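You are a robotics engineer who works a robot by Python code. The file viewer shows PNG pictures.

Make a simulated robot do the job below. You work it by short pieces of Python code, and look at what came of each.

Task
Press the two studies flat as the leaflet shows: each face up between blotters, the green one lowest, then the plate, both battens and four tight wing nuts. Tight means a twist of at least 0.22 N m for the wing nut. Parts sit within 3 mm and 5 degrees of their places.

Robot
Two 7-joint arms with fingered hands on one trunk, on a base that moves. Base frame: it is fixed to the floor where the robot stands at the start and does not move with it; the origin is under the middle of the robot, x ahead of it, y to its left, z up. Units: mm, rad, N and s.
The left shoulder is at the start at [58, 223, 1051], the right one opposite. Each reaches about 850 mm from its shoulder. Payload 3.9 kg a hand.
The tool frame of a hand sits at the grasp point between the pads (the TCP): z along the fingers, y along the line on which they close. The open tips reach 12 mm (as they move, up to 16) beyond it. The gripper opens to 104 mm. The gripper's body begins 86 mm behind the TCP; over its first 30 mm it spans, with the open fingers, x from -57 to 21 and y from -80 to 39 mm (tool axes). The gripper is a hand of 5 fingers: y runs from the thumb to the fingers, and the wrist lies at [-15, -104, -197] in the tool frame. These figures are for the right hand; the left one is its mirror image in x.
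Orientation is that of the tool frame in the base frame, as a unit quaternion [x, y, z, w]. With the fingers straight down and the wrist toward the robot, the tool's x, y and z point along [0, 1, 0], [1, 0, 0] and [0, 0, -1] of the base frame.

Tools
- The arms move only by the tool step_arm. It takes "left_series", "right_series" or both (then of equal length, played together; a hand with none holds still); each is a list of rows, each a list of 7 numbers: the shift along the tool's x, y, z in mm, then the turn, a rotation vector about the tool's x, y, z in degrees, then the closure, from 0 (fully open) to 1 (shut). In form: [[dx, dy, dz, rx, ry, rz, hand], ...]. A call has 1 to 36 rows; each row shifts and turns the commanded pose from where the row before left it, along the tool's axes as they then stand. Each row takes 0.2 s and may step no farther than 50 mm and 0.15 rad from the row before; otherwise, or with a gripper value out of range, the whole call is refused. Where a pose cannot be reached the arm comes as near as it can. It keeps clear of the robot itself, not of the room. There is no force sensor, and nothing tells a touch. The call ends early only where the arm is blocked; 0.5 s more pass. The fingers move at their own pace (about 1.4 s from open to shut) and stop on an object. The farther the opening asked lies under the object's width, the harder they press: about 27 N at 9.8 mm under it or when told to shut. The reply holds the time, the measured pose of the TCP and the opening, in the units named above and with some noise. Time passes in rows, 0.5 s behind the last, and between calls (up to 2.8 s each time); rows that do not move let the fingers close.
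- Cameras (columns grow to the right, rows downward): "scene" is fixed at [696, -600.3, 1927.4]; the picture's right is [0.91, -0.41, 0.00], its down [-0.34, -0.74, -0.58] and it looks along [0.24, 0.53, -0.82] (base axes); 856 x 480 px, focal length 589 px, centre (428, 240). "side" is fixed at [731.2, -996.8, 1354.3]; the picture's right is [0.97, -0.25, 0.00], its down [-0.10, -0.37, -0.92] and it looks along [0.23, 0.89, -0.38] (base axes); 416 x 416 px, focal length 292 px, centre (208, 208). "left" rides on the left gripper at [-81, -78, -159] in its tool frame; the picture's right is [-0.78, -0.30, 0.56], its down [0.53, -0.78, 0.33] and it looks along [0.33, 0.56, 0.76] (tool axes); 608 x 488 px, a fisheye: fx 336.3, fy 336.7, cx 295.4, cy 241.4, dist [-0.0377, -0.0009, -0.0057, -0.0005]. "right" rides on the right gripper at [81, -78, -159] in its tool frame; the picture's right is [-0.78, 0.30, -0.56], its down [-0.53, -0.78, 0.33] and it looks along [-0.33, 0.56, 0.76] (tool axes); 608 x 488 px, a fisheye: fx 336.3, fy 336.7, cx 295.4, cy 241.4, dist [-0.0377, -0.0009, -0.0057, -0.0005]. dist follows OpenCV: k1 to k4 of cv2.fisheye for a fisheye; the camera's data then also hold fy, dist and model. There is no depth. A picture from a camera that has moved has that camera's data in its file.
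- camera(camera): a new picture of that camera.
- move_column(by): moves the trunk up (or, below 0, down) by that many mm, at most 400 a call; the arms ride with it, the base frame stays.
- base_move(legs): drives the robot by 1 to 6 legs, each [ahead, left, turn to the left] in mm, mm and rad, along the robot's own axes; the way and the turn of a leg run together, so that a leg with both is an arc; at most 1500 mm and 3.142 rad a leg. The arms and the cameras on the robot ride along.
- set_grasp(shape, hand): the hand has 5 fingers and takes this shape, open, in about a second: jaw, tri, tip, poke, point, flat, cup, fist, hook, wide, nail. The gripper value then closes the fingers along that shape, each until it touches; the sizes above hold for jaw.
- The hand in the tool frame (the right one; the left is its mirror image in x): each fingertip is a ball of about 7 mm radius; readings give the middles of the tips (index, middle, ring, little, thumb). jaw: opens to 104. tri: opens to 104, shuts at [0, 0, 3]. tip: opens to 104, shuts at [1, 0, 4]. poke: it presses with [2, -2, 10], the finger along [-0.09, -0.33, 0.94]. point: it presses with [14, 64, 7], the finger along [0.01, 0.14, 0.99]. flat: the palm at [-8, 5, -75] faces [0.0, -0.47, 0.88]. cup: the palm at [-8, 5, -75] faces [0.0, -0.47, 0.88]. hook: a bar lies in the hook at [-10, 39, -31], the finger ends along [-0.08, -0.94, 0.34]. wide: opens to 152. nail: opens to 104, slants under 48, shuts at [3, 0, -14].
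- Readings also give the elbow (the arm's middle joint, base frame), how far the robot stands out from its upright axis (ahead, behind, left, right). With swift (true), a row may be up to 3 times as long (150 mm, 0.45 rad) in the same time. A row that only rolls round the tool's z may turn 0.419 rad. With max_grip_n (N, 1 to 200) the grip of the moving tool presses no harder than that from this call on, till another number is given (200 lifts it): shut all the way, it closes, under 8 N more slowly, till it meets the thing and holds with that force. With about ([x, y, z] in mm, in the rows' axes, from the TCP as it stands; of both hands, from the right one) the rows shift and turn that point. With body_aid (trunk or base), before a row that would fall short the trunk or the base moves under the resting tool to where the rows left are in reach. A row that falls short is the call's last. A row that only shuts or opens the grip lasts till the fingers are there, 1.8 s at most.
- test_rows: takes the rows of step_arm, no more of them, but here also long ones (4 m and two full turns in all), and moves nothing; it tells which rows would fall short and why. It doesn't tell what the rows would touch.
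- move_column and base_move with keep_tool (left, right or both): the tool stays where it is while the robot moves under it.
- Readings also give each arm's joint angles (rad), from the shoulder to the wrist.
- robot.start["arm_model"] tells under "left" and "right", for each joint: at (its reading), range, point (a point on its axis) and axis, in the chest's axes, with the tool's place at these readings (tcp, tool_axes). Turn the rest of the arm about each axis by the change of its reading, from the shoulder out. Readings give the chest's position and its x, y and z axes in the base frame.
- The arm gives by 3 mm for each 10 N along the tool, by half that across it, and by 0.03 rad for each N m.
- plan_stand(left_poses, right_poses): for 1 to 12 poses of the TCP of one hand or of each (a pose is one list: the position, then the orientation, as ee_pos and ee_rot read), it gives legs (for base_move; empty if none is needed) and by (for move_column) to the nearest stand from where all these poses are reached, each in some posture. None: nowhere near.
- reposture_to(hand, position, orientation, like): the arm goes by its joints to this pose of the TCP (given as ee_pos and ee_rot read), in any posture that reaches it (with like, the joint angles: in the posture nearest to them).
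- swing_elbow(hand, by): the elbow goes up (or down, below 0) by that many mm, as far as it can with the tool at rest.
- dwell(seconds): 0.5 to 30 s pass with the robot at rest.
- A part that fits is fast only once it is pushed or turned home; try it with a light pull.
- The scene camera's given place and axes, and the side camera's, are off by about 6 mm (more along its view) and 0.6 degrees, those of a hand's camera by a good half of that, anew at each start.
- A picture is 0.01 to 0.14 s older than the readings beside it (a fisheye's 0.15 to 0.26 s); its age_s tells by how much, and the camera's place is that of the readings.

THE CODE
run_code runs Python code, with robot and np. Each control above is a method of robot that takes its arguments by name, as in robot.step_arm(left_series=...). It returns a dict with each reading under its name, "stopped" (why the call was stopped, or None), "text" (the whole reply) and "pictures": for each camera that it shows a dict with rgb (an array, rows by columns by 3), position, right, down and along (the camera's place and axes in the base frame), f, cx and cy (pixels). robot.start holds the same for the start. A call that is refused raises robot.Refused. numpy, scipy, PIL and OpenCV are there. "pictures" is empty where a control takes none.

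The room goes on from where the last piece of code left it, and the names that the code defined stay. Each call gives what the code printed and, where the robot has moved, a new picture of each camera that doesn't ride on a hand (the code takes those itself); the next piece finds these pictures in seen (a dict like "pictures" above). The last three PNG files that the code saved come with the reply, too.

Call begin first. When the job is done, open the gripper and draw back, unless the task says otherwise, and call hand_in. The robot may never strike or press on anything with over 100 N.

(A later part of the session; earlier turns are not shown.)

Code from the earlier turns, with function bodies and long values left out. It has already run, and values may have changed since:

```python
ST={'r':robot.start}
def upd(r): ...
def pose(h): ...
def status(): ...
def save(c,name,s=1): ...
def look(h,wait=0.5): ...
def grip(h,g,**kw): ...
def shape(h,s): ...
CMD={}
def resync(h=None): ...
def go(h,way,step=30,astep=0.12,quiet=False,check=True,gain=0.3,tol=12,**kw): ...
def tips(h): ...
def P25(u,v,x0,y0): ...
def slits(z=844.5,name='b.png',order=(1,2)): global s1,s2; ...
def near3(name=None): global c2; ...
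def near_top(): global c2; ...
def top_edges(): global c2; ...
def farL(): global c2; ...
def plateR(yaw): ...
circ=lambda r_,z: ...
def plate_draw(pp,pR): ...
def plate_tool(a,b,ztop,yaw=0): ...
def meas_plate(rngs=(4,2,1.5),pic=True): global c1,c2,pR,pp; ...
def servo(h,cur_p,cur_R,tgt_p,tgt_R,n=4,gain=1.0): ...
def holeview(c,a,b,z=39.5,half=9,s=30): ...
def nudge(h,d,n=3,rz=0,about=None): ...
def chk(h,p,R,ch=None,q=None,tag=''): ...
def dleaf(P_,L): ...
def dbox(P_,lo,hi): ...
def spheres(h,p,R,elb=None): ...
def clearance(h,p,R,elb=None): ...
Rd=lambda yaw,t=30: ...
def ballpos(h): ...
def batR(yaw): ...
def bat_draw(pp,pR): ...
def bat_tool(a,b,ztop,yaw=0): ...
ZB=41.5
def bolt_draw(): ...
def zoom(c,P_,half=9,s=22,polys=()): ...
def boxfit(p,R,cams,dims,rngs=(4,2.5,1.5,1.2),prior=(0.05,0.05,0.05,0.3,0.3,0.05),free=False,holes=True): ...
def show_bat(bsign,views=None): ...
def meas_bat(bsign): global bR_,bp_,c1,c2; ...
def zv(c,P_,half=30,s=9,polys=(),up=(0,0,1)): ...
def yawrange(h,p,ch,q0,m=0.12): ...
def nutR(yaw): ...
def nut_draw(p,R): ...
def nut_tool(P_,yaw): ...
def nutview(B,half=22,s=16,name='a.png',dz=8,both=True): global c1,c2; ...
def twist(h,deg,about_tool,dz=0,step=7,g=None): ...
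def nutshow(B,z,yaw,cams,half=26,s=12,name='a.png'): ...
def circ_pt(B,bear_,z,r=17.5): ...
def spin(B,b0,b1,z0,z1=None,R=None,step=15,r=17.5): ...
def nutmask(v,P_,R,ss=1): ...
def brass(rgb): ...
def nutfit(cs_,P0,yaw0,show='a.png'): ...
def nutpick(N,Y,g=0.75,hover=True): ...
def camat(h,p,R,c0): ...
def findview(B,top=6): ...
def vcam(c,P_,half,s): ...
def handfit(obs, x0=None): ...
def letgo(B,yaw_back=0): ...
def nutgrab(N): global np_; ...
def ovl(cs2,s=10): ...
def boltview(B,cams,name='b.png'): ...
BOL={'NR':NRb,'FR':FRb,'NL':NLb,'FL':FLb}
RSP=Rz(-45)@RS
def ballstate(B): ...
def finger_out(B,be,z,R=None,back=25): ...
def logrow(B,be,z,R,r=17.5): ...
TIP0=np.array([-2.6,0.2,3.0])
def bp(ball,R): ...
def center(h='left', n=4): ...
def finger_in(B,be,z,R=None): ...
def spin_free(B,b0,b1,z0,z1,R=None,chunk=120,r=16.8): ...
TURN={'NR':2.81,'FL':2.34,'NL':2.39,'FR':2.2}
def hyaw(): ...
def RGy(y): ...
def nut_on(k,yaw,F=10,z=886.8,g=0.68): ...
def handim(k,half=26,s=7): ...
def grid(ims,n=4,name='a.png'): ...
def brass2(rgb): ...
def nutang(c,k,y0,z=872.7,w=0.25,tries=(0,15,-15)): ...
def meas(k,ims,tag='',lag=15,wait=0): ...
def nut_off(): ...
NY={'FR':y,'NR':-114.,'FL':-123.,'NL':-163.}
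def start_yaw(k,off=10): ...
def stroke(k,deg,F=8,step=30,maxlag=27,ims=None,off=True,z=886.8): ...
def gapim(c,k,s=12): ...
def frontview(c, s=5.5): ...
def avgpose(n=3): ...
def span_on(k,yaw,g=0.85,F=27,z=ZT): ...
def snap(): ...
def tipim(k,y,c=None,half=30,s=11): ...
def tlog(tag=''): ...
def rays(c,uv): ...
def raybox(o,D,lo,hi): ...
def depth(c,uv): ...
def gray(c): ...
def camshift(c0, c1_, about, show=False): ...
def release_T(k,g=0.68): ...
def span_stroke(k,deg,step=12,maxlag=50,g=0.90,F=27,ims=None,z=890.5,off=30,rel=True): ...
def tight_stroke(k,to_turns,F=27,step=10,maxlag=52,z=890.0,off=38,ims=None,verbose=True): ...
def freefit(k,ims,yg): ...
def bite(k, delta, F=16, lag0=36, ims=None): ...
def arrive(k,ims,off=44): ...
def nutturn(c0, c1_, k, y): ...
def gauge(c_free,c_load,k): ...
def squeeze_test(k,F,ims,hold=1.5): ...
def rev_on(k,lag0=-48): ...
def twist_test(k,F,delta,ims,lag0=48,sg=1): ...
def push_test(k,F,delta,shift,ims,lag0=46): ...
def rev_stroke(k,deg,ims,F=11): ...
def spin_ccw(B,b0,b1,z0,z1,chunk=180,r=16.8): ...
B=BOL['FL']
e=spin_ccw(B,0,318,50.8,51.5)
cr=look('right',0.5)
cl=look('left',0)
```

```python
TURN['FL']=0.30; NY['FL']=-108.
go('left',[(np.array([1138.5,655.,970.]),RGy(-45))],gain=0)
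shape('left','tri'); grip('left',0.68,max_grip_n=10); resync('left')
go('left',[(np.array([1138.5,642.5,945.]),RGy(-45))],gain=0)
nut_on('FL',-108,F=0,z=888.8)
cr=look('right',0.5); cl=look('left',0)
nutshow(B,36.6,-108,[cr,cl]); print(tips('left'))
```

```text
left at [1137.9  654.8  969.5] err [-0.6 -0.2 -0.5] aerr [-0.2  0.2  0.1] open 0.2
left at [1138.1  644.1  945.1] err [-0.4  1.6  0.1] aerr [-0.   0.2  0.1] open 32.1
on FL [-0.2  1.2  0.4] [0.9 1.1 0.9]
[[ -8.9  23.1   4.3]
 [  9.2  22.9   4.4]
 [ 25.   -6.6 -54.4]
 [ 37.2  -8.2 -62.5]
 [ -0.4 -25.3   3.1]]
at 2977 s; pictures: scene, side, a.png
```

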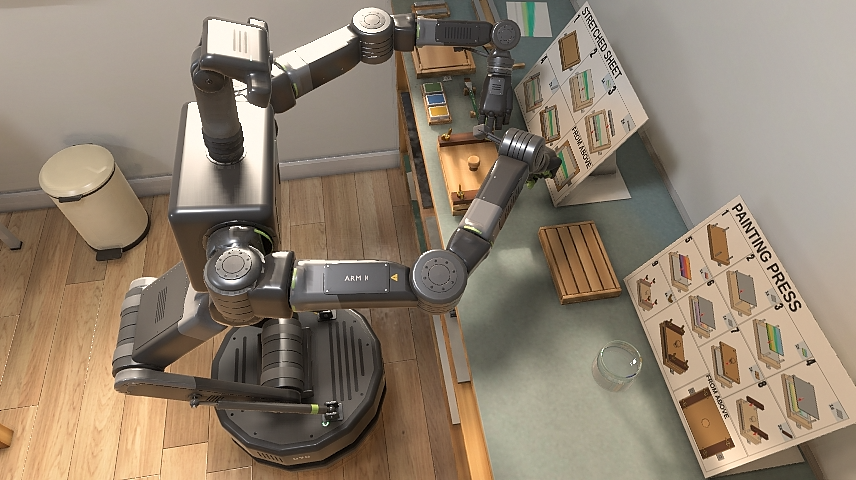

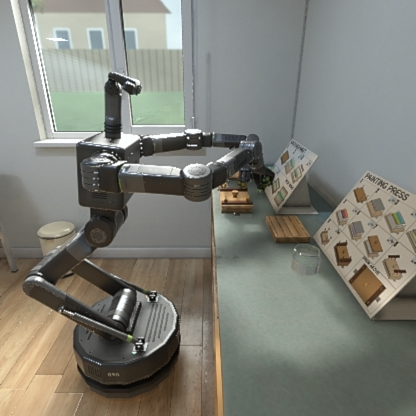

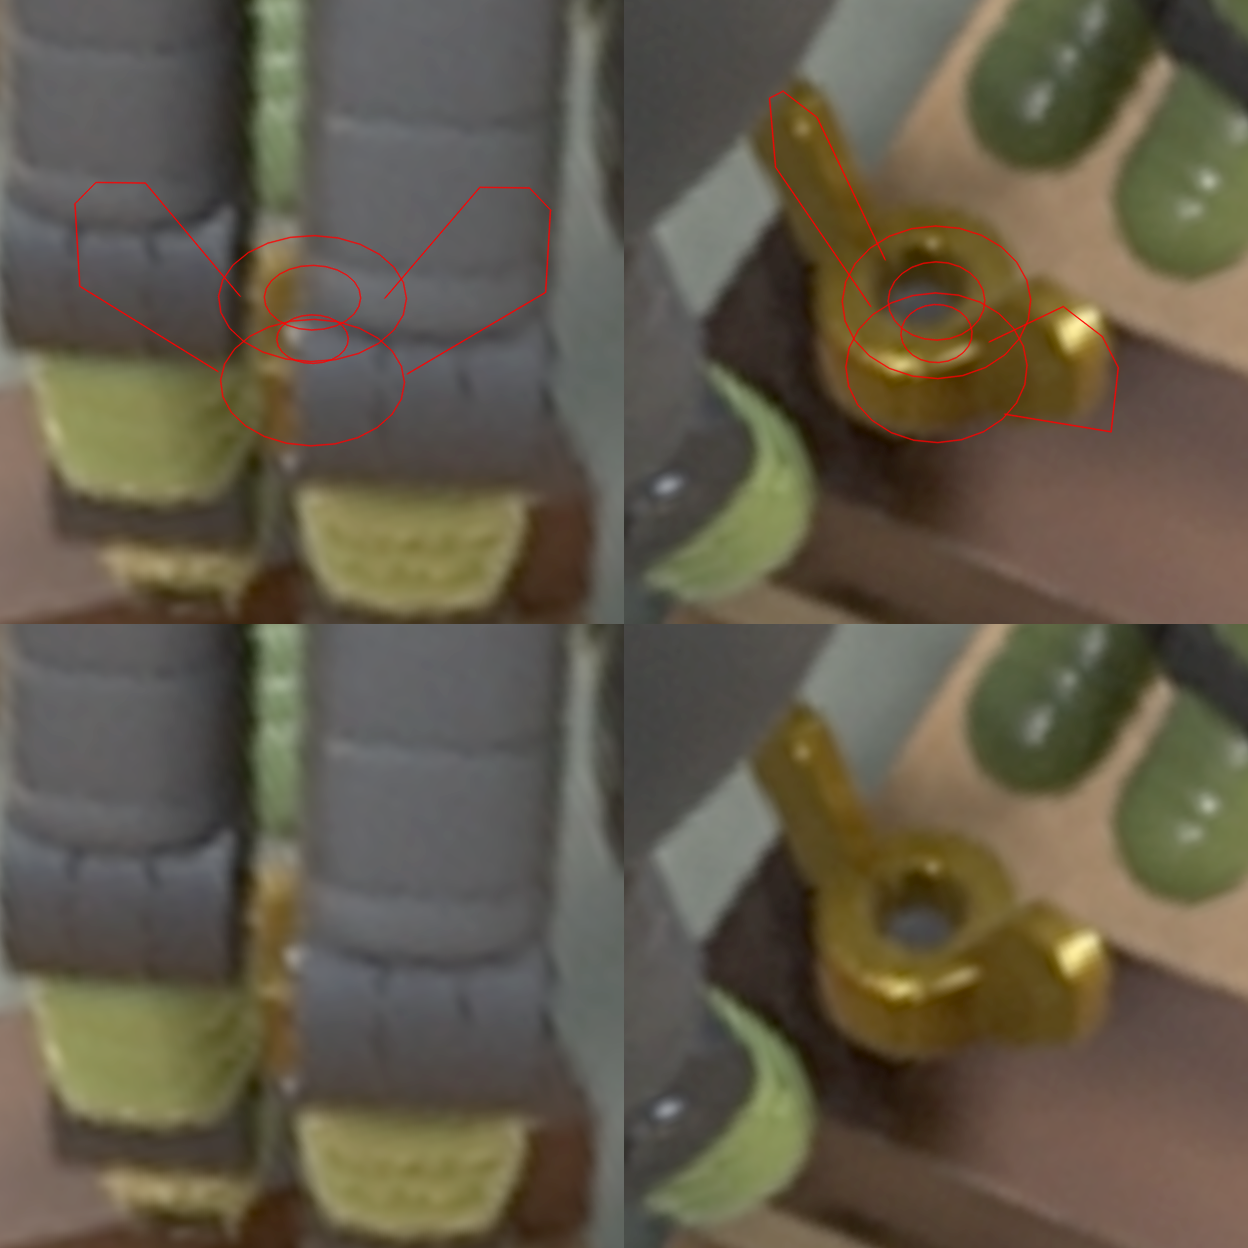

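```python
grip('left',1.0,max_grip_n=9); upd(robot.dwell(seconds=0.6)); print(ST['r']['left_opening'],tips('left')[[0,1,4]].tolist())
ims=[zv(look('left',0),B+[0,0,2],half=26,s=7)]
for d in (45,45):
    twist('left',d,[0,0,11],dz=d/360*1.25,step=7); c=look('left',0.5); y,im=nutang(c,'FL',hyaw()-8); ims.append(im); print(hyaw(),y,pose('left')[0]-CMD['left'][0],ST['r']['left_opening'])
cr=look('right',0); ims.append(zv(cr,B+[0,0,2],half=26,s=7))
grid(ims)
```

```text
6.8 [[-8.5, 9.9, 3.6], [8.5, 11.2, 4.1], [-1.1, -12.8, 2.8]]
-63.0 -84.77854454552772 [ 0.4 -0.1 -0.4] 8.0
-17.999999999999993 -36.36665074424901 [ 0.5 -0.2  0.7] 7.6
at 2983 s; pictures: scene, side, a.png
```

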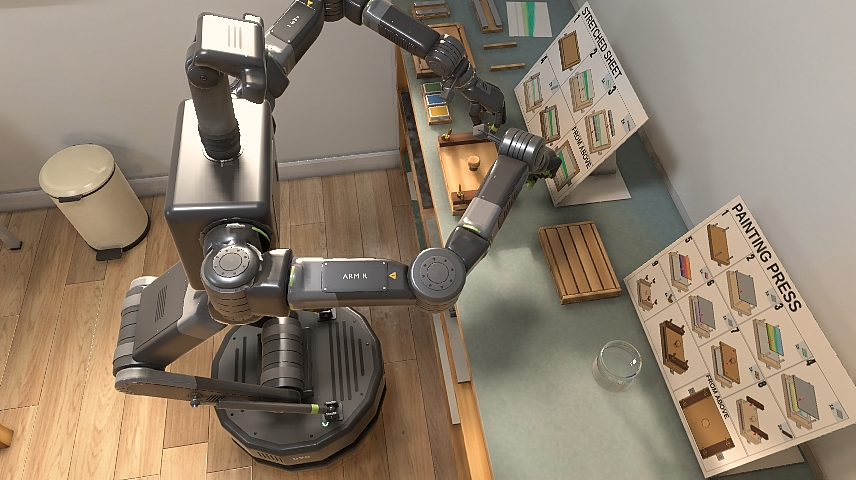

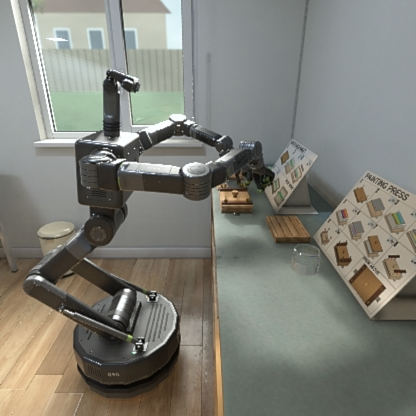

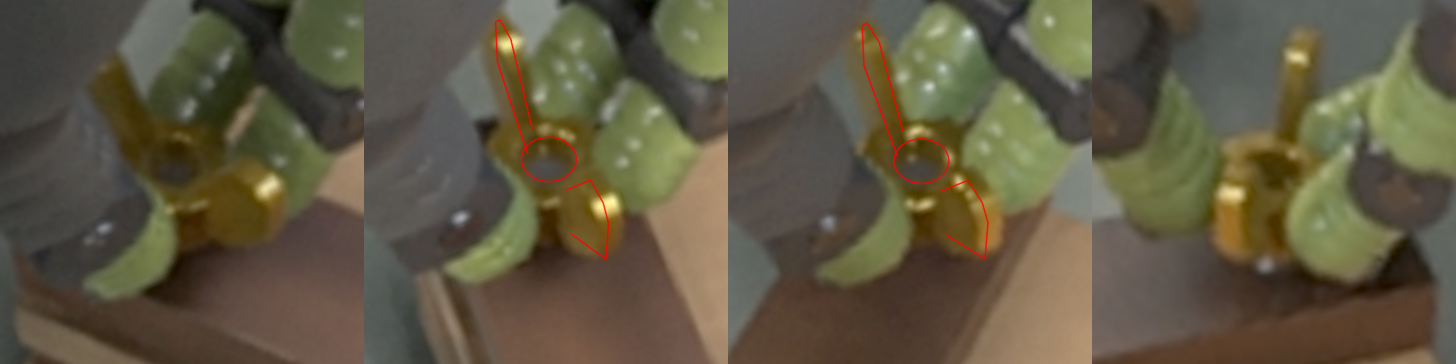

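```python
ims=[]
for d in (38,38,38):
    twist('left',d,[0,0,11],dz=d/360*1.25,step=7); c=look('left',0.5); y,im=nutang(c,'FL',hyaw()-15); ims.append(im); print(hyaw(),y,pose('left')[0]-CMD['left'][0],ST['r']['left_opening'])
    cr=look('right',0); ims.append(zv(cr,B+[0,0,2],half=26,s=7))
    if hyaw()-y>32: print('resists'); break
grid(ims)
```

```text
20.00000000000001 1.8881884022101914 [ 0.4 -0.5  0.6] 6.7
58.00000000000002 39.8607859512376 [-0.2  0.7 -0.1] 7.6
96.00000000000001 77.96302182619264 [ 1.  -0.4 -0. ] 6.7
at 2990 s; pictures: scene, side, a.png
```

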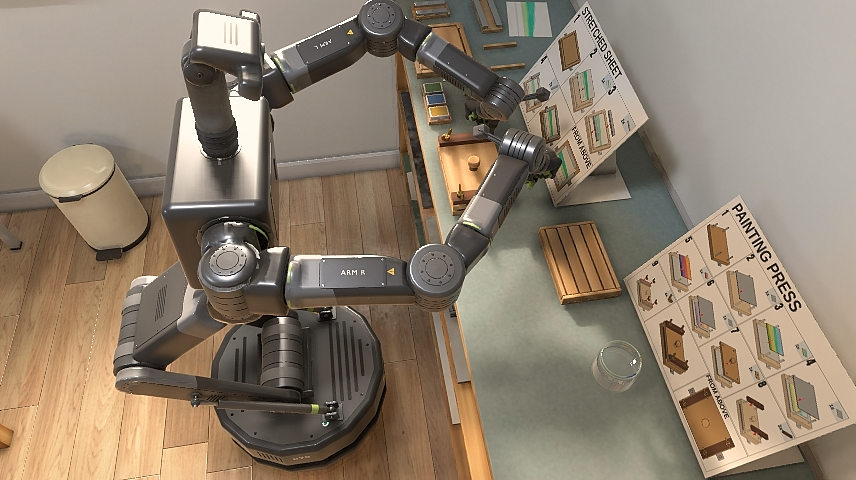

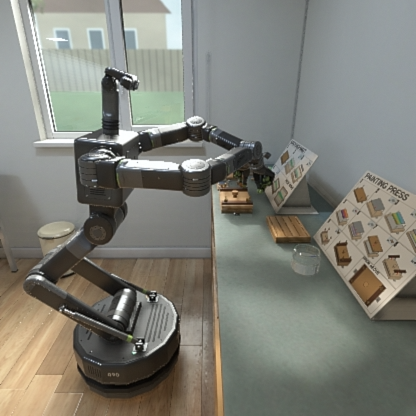

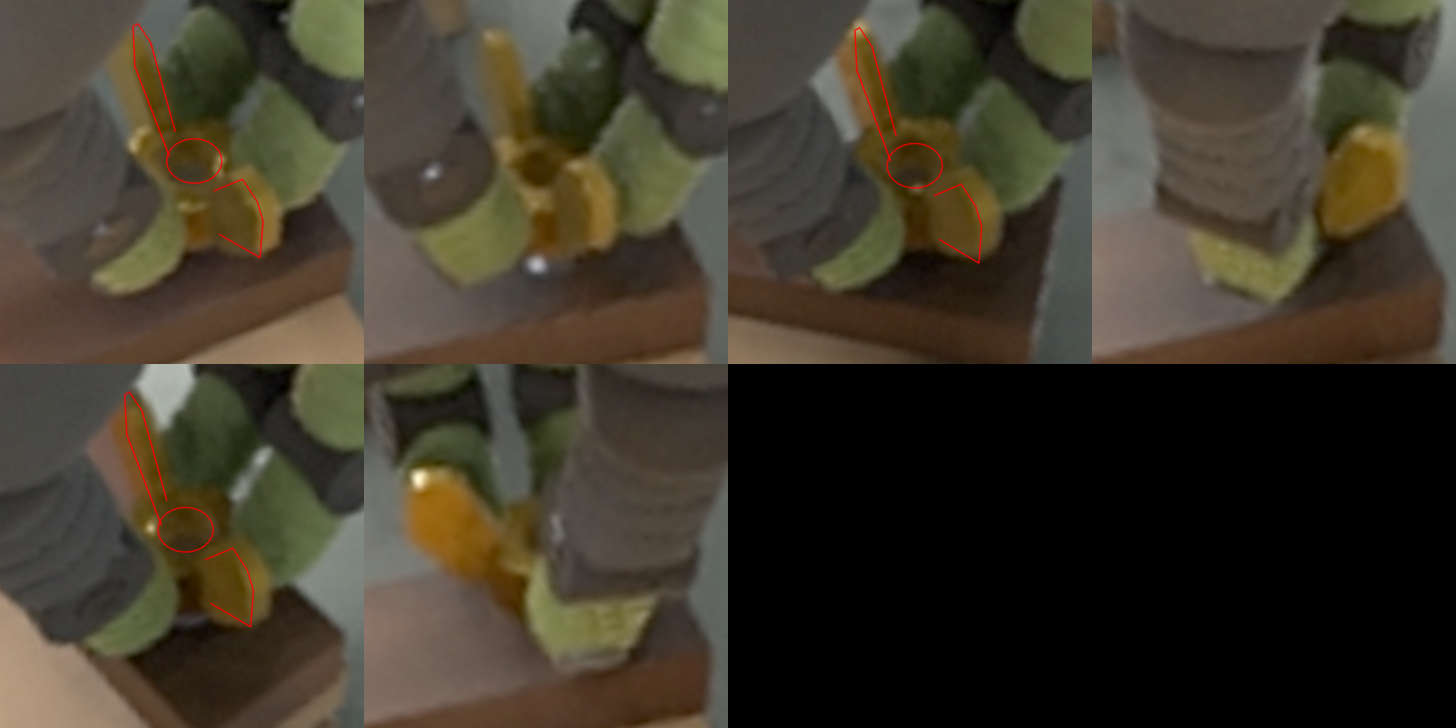

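```python
cr0=look('right',0.5); cl0=look('left',0); p0=pose('left')[0]
nudge('left',[0,0,3.0],n=3)
cr1=look('right',0.6); cl1=look('left',0); p1=pose('left')[0]
print(p0,p1,ST['r']['left_opening'])
ims=[zv(c,B+[0,0,2],half=22,s=12,polys=nut_draw(B+[0,0,37-ZB],nutR(78))) for c in (cr0,cr1,cl0,cl1)]
save(np.vstack([np.hstack(ims[:2]),np.hstack(ims[2:])]),'a.png')
```

```text
[1139.4  641.6  889.5] [1138.4  642.5  891.5] 6.7
at 2992 s; pictures: scene, side, a.png
```

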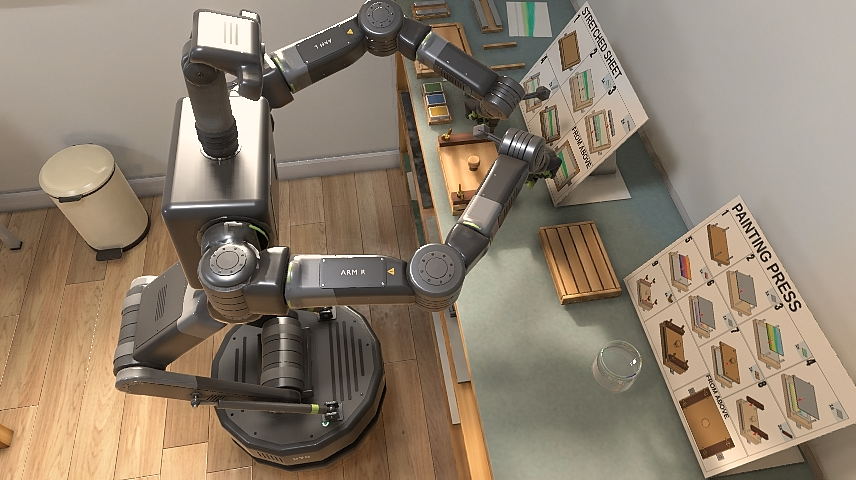

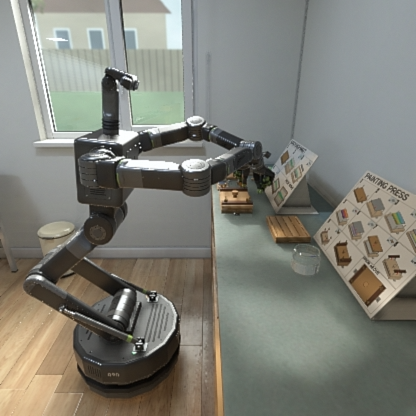

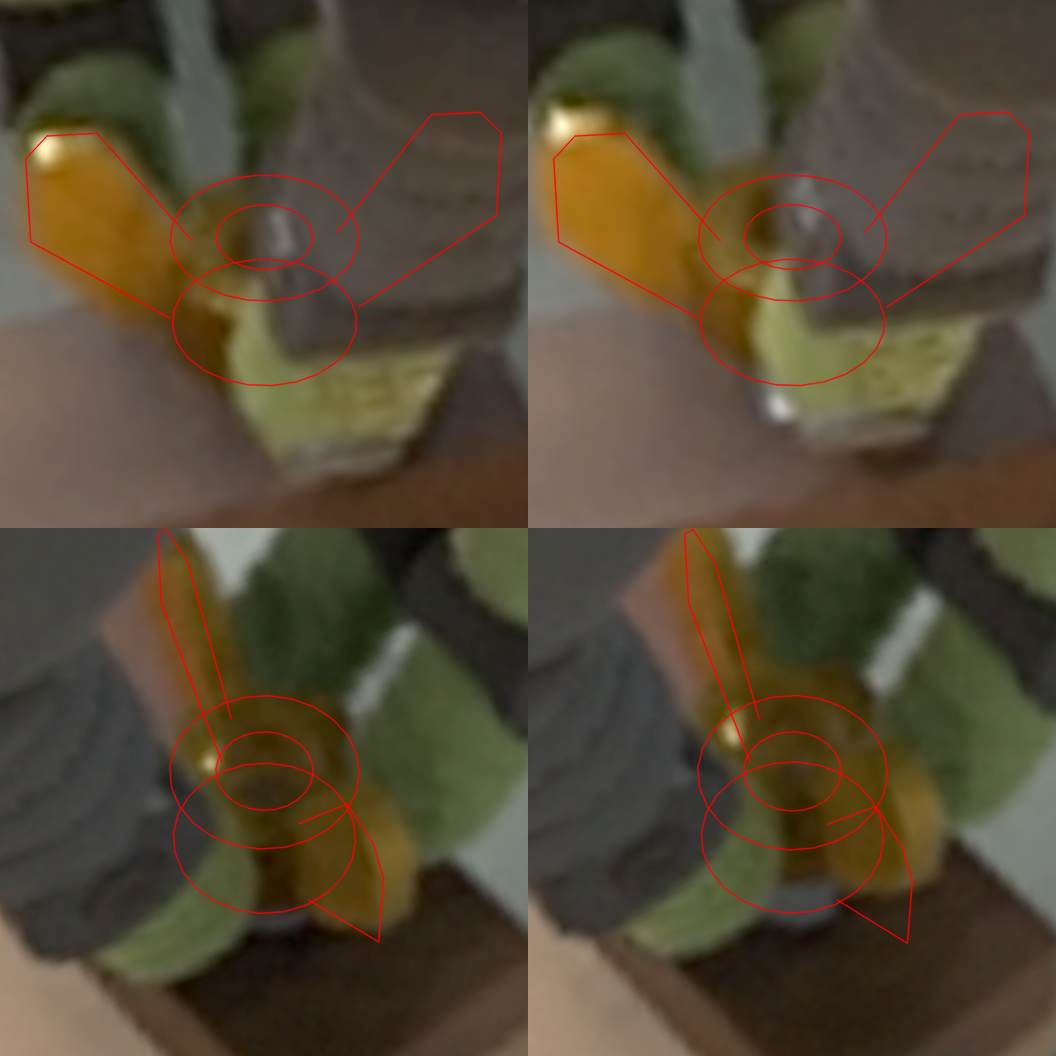

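```python
print(CMD['left'][0])
nudge('left',[0,0,887.9-CMD['left'][0][2]],n=4)
cr=look('right',0.8); c=look('left',0); print(pose('left')[0],CMD['left'][0])
y,im=nutang(c,'FL',hyaw()-15); print(y)
ims=[im,zv(cr,B+[0,0,2],half=26,s=7,polys=nut_draw(B+[0,0,37-ZB],nutR(y)))]
for d in (30,30,40):
    twist('left',-d,[0,0,11],dz=-d/360*1.25,step=6); c=look('left',0.5); y,im=nutang(c,'FL',hyaw()+5,tries=(0,15,-15)); ims.append(im); print(hyaw(),y,pose('left')[0]-CMD['left'][0],ST['r']['left_opening'])
    cr=look('right',0); ims.append(zv(cr,B+[0,0,2],half=26,s=7,polys=nut_draw(B+[0,0,37-ZB],nutR(y))))
    if y-hyaw()>30: print('resists'); break
grid(ims)
```

```text
[1138.4  642.   892.5]
[1138.1  641.8  887.6] [1138.4  642.   887.9]
80.09192950993108
66.00000000000001 54.21019686726092 [-0.3 -0.  -0.4] 5.0
36.00000000000003 17.17351769759638 [0.2 0.1 1.7] 6.0
-3.999999999999972 -19.43030572380875 [0.  0.1 1.6] 5.1
at 3000 s; pictures: scene, side, a.png
```

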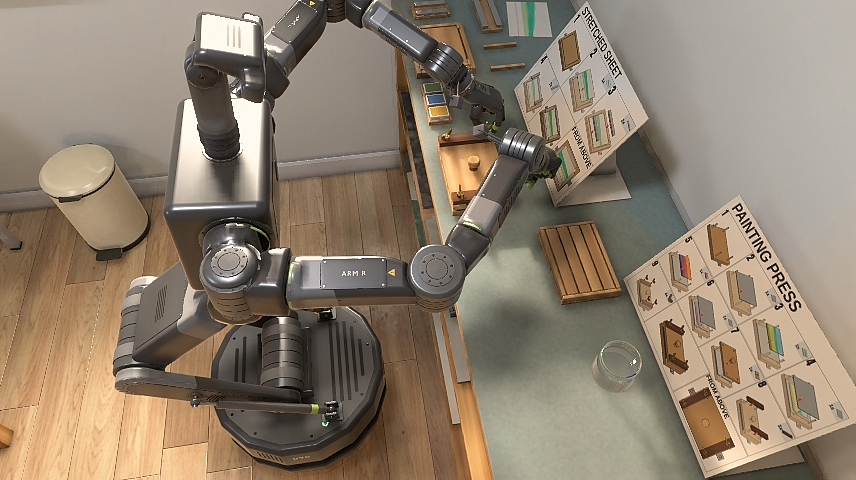

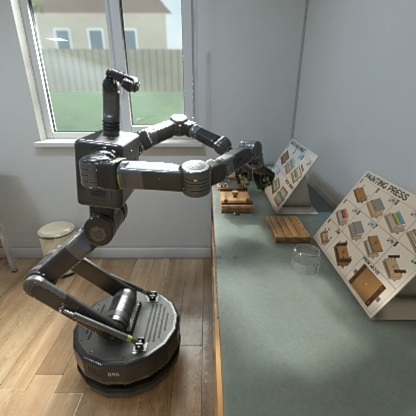

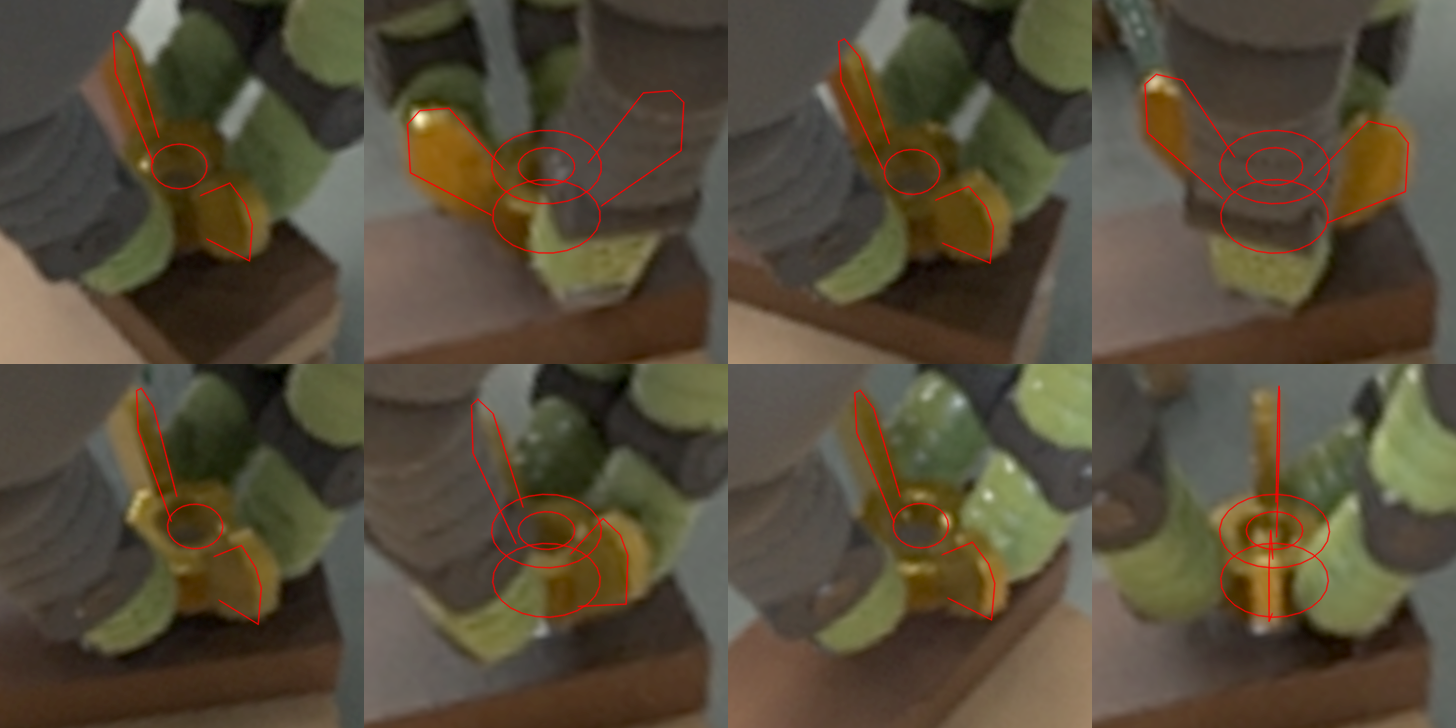

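```python
ims=[]
for d in (35,35,35):
    twist('left',-d,[0,0,11],dz=-d/360*1.25,step=6); c=look('left',0.5); y,im=nutang(c,'FL',hyaw()-5,tries=(0,15,-15)); ims.append(im); print(hyaw(),y,pose('left')[0]-CMD['left'][0],ST['r']['left_opening'])
    cr=look('right',0); ims.append(zv(cr,B+[0,0,2],half=26,s=7,polys=nut_draw(B+[0,0,37-ZB],nutR(y))))
    if y-hyaw()>30: print('resists'); break
cl0=look('left',0.5); p0=pose('left')[0]
nudge('left',[0,0,3.5],n=3)
cl1=look('left',0.6); p1=pose('left')[0]; print(p0,p1,CMD['left'][0])
ims+=[zv(c,B+[0,0,2],half=26,s=7,polys=nut_draw(B+[0,0,36.5-ZB],nutR(y))) for c in (cl0,cl1)]
nudge('left',[0,0,-2.0],n=2)
grid(ims)
```

```text
-38.999999999999964 -54.80333055696286 [ 0.1  0.4 -0.2] 7.2
-73.99999999999996 -91.15248938188367 [-0.2 -0.  -0. ] 5.7
-108.99999999999996 -127.02023543667198 [ 0.7  0.7 -0.2] 5.9
[1139.2  643.2  886.8] [1139.4  642.9  888.8] [1138.5  642.5  890.7]
at 3009 s; pictures: scene, side, a.png
```

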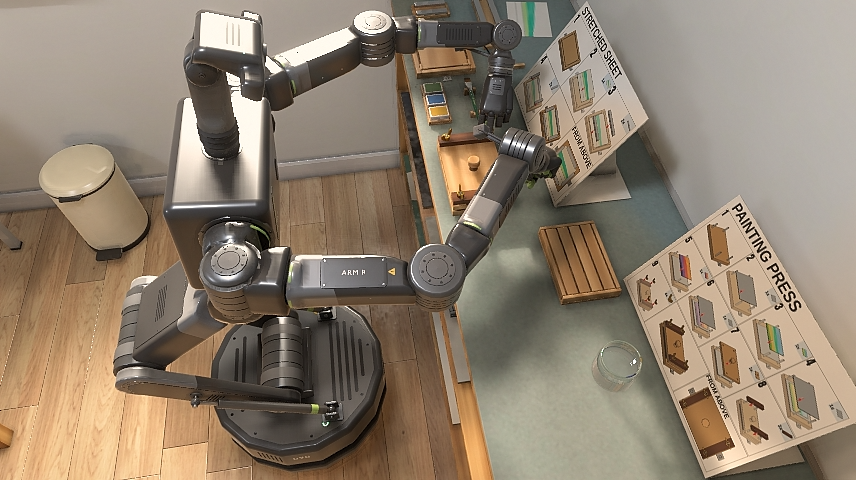

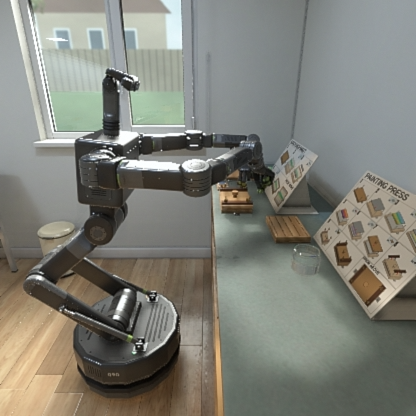

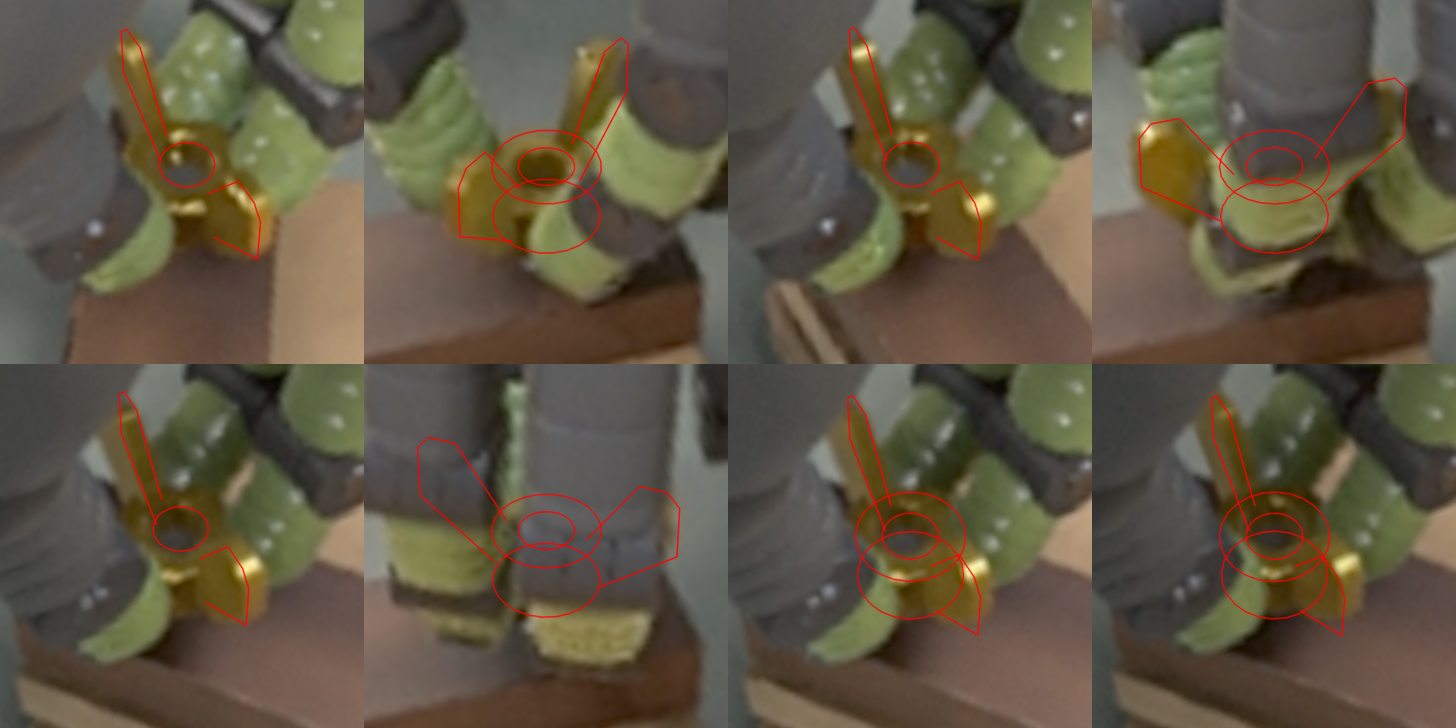

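```python
grip('left',0.68); nudge('left',[0,0,40],n=4)
cr=look('right',0.5); cl=look('left',0)
nutshow(B,36.3,-127,[cr,cl])
```

```text
at 3013 s; pictures: scene, side, a.png
```

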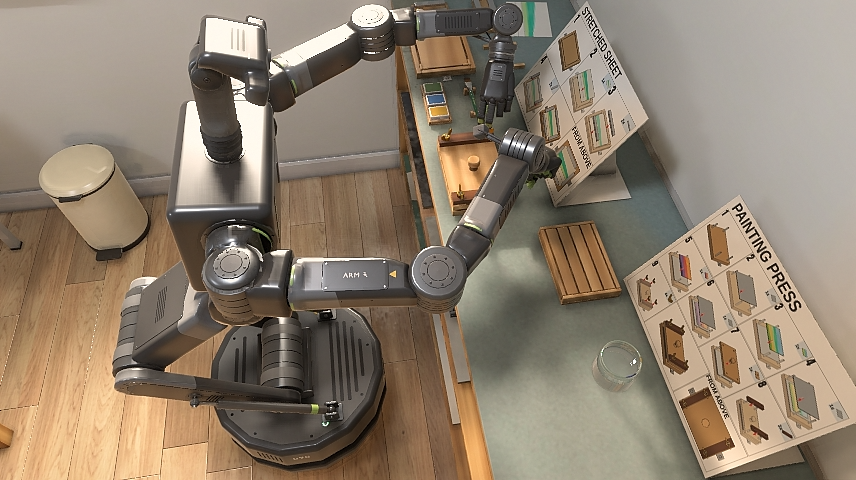

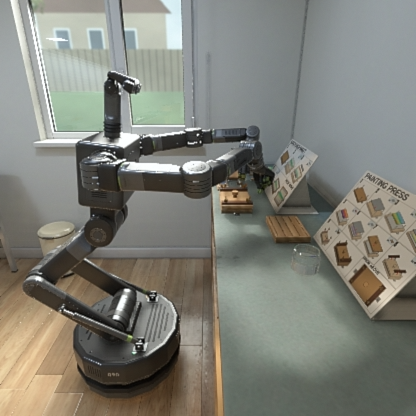

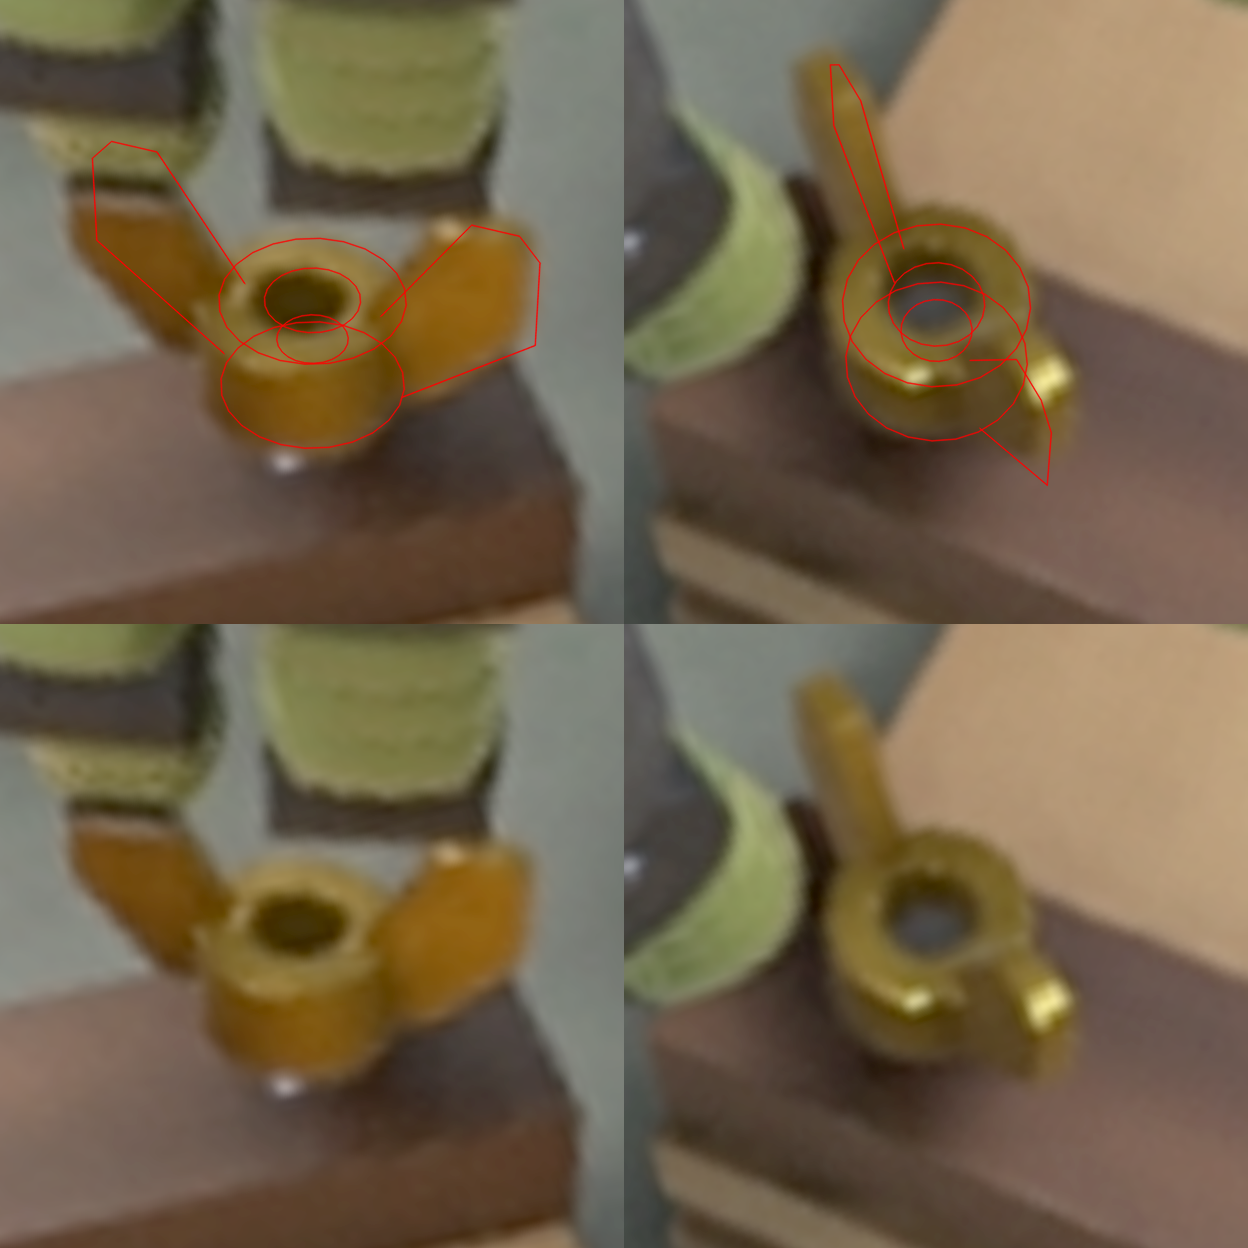

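```python
TURN['FL']=0.56; NY['FL']=-123.
p,R=CMD['left']
go('left',[(np.array([1138.5,650.,970.]),RGy(-45))],gain=0)
shape('left','poke'); grip('left',1.0,max_grip_n=200); resync('left')
go('left',[bp(circ_pt(B,20,110),RSP)],gain=0)
finger_in(B,20,51)
e=spin_free(B,20,-700,51,49.5)
finger_out(B,e,49.5,back=40)
cr=look('right',0.5); cl=look('left',0)
nutshow(B,37-1.25*2.48,e-24-90,[cr,cl]); print(e)
```

```text
left at [1137.7  649.9  969.6] err [-0.8 -0.1 -0.4] aerr [ 0.1 -0.   0.2] open 33.7
left at [1155.   652.6  951.7] err [-0.9  1.3 -0.6] aerr [-0.1 -0.1  0.1] open 0.2
in (53.5, 14.4, 51.5) [0.4 1.1 0.5]
Traceback (most recent call last):
  File "code301", line 7, in <module>
    e=spin_free(B,20,-700,51,49.5)
  File "code243", line 7, in spin_free
    spin(B,s,e,z0+(z1-z0)*k/n,z0+(z1-z0)*(k+1)/n,R=R,r=r); logrow(B,e,0,R); st=ballstate(B); lag=(st[0]-e+180)%360-180
    ~~~~^^^^^^^^^^^^^^^^^^^^^^^^^^^^^^^^^^^^^^^^^^^^^^^^^
  File "code197", line 7, in spin
    return go('left',[bp(circ_pt(B,b0+(b1-b0)*k/n,z0+(z1-z0)*k/n,r),R)+(None,1) for k in range(1,n+1)],gain=0,quiet=True)
  File "code31", line 30, in go
    resync(h); raise RuntimeError('off target %s %s'%(pm-p,ae))
               ^^^^^^^^^^^^^^^^^^^^^^^^^^^^^^^^^^^^^^^^^^^^^^^^
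RuntimeError: off target [6.8 9.9 1. ] [ 0.6 -0.9  0.2]
at 3025 s; pictures: scene, side
```

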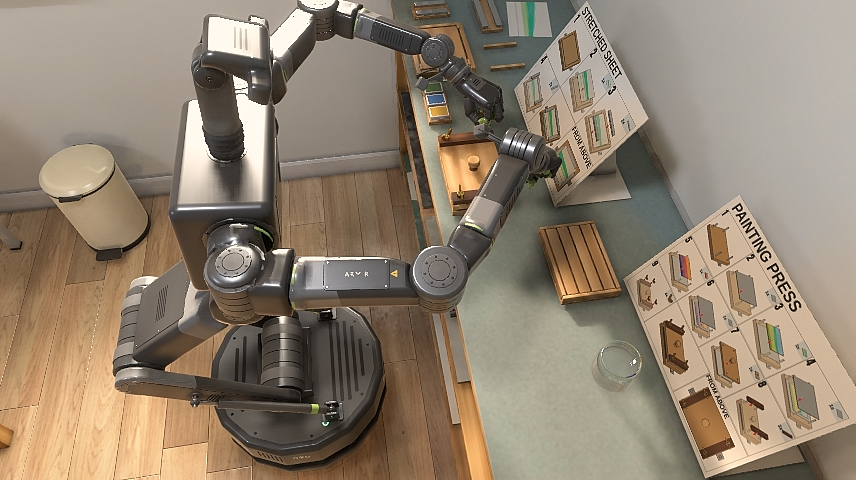

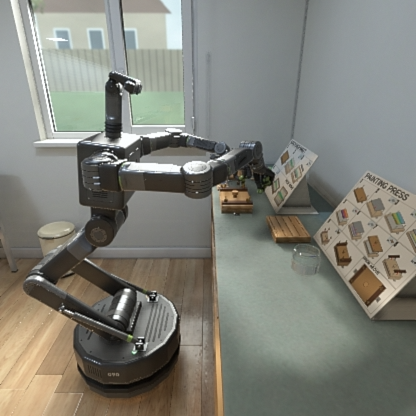

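```python
r=ST['r']; print(r['text'])
print(tips('left'),ballstate(B),pose('left')[0],CMD['left'][0])
cr=look('right',0); cl=look('left',0)
save(np.hstack([zv(c,B+[0,0,8],half=45,s=8) for c in (cr,cl)]),'a.png')
```

```text
time_s: 3024.6
left_ee_pos: [1270.2, 318.8, 894.0]
left_ee_rot: [0.951, 0.254, 0.054, 0.167]
left_opening: 0.2
left_shape: poke
left_fingertips: [[-2.8, -2.8, 2.0], [8.9, -3.5, -46.9], [24.6, -6.9, -55.3], [36.9, -8.8, -62.1], [-16.0, 9.9, -38.6]]
left_joint angles: [1.702, 1.126, -1.702, 1.635, 2.023, -0.51, -0.574]
left_elbow: [960.4, 659.8, 1084.4]
right_ee_pos: [1255.0, 102.1, 929.3]
right_ee_rot: [0.499, 0.867, -0.001, -0.002]
right_opening: 0.0
right_shape: tri
right_fingertips: [[7.8, 1.8, 2.7], [-9.9, -6.9, -3.0], [-24.7, -3.2, -65.5], [-37.4, -4.8, -71.0], [0.0, 9.2, -1.3]]
right_joint angles: [1.66, 0.195, -1.353, 1.14, -1.787, 1.107, -2.986]
right_elbow: [917.3, -136.1, 1081.6]
left joints allow a turn about the tool's z of: [2.618, 0.0]
trunk travel left (down, up): [-208.0, 183.0]
robot x, y, heading: [632.9, 221.9, -0.265]
stands out: [692.0, 410.0, 582.0, 338.0]
chest position: [643.8, 222.4, 1091.2]
chest axes: [[0.9574, -0.2597, -0.1265], [0.2613, 0.9652, -0.0042], [0.1232, -0.0291, 0.992]]
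[[ -2.8  -2.8   2. ]
 [  8.9  -3.5 -46.9]
 [ 24.6  -6.9 -55.3]
 [ 36.9  -8.8 -62.1]
 [-16.    9.9 -38.6]] (-71.2, 4.7, 51.6) [1143.3  638.6  894. ] [1143.3  638.6  894. ]
at 3025 s; pictures: a.png
```

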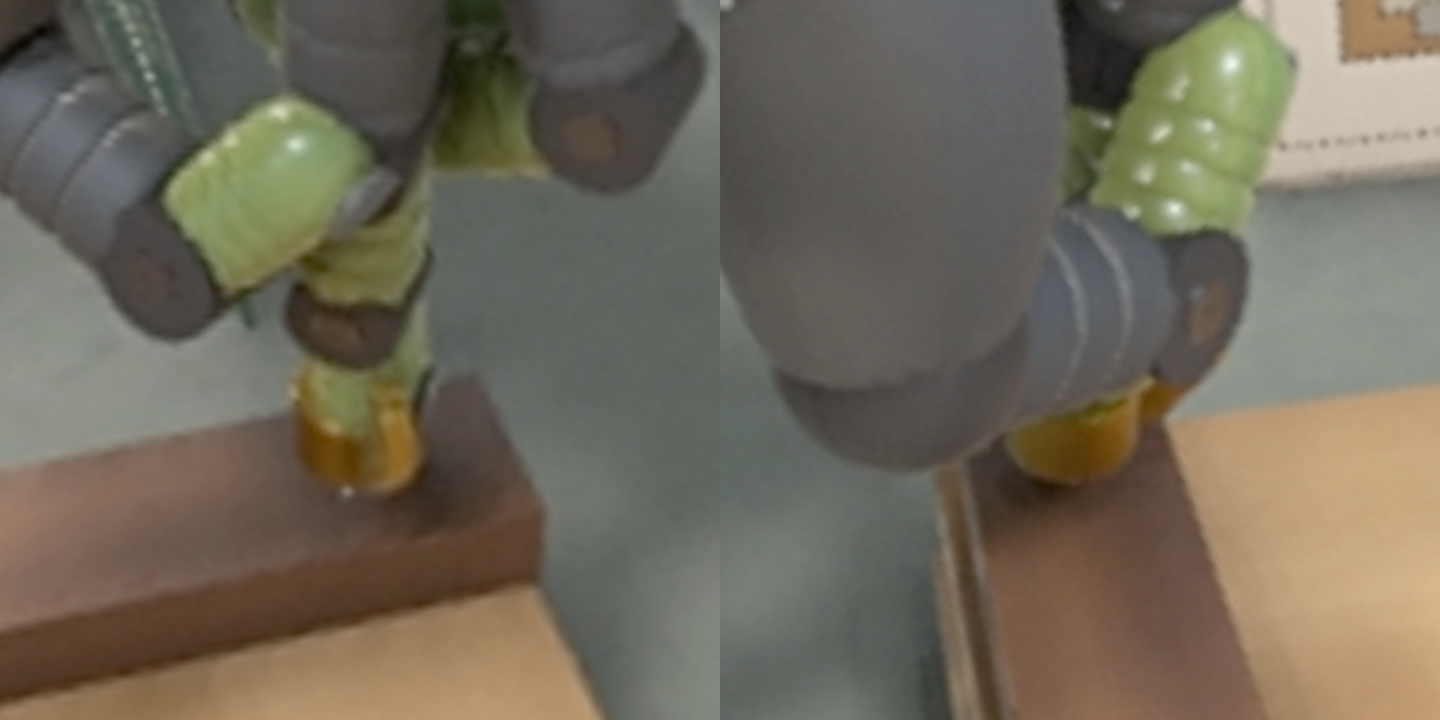

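```python
pm=pose('left')[0]
CMD['left']=bp(circ_pt(B,-100,50.75,16.8),RSP); print(CMD['left'][0],pm)
d=pm-CMD['left'][0]; d[2]=1.0
nudge('left',d,n=3); print(pose('left')[0],CMD['left'][0],tips('left')[0],ballstate(B))
nudge('left',[0,0,45],n=5); print(pose('left')[0],CMD['left'][0],tips('left')[0],ballstate(B))
cr=look('right',0.5); cl=look('left',0)
nutshow(B,36.2,-180,[cr,cl])
```

```text
[1136.5  628.7  893. ] [1143.3  638.6  894. ]
[1143.6  639.1  894. ] [1143.3  638.6  894. ] [-2.8 -2.8  2. ] (-66.0, 4.4, 51.6)
[1143.6  638.3  940.1] [1143.3  638.6  939. ] [ -4.  -10.6  -1.5] (175.4, 5.1, 98.4)
at 3028 s; pictures: scene, side, a.png
```

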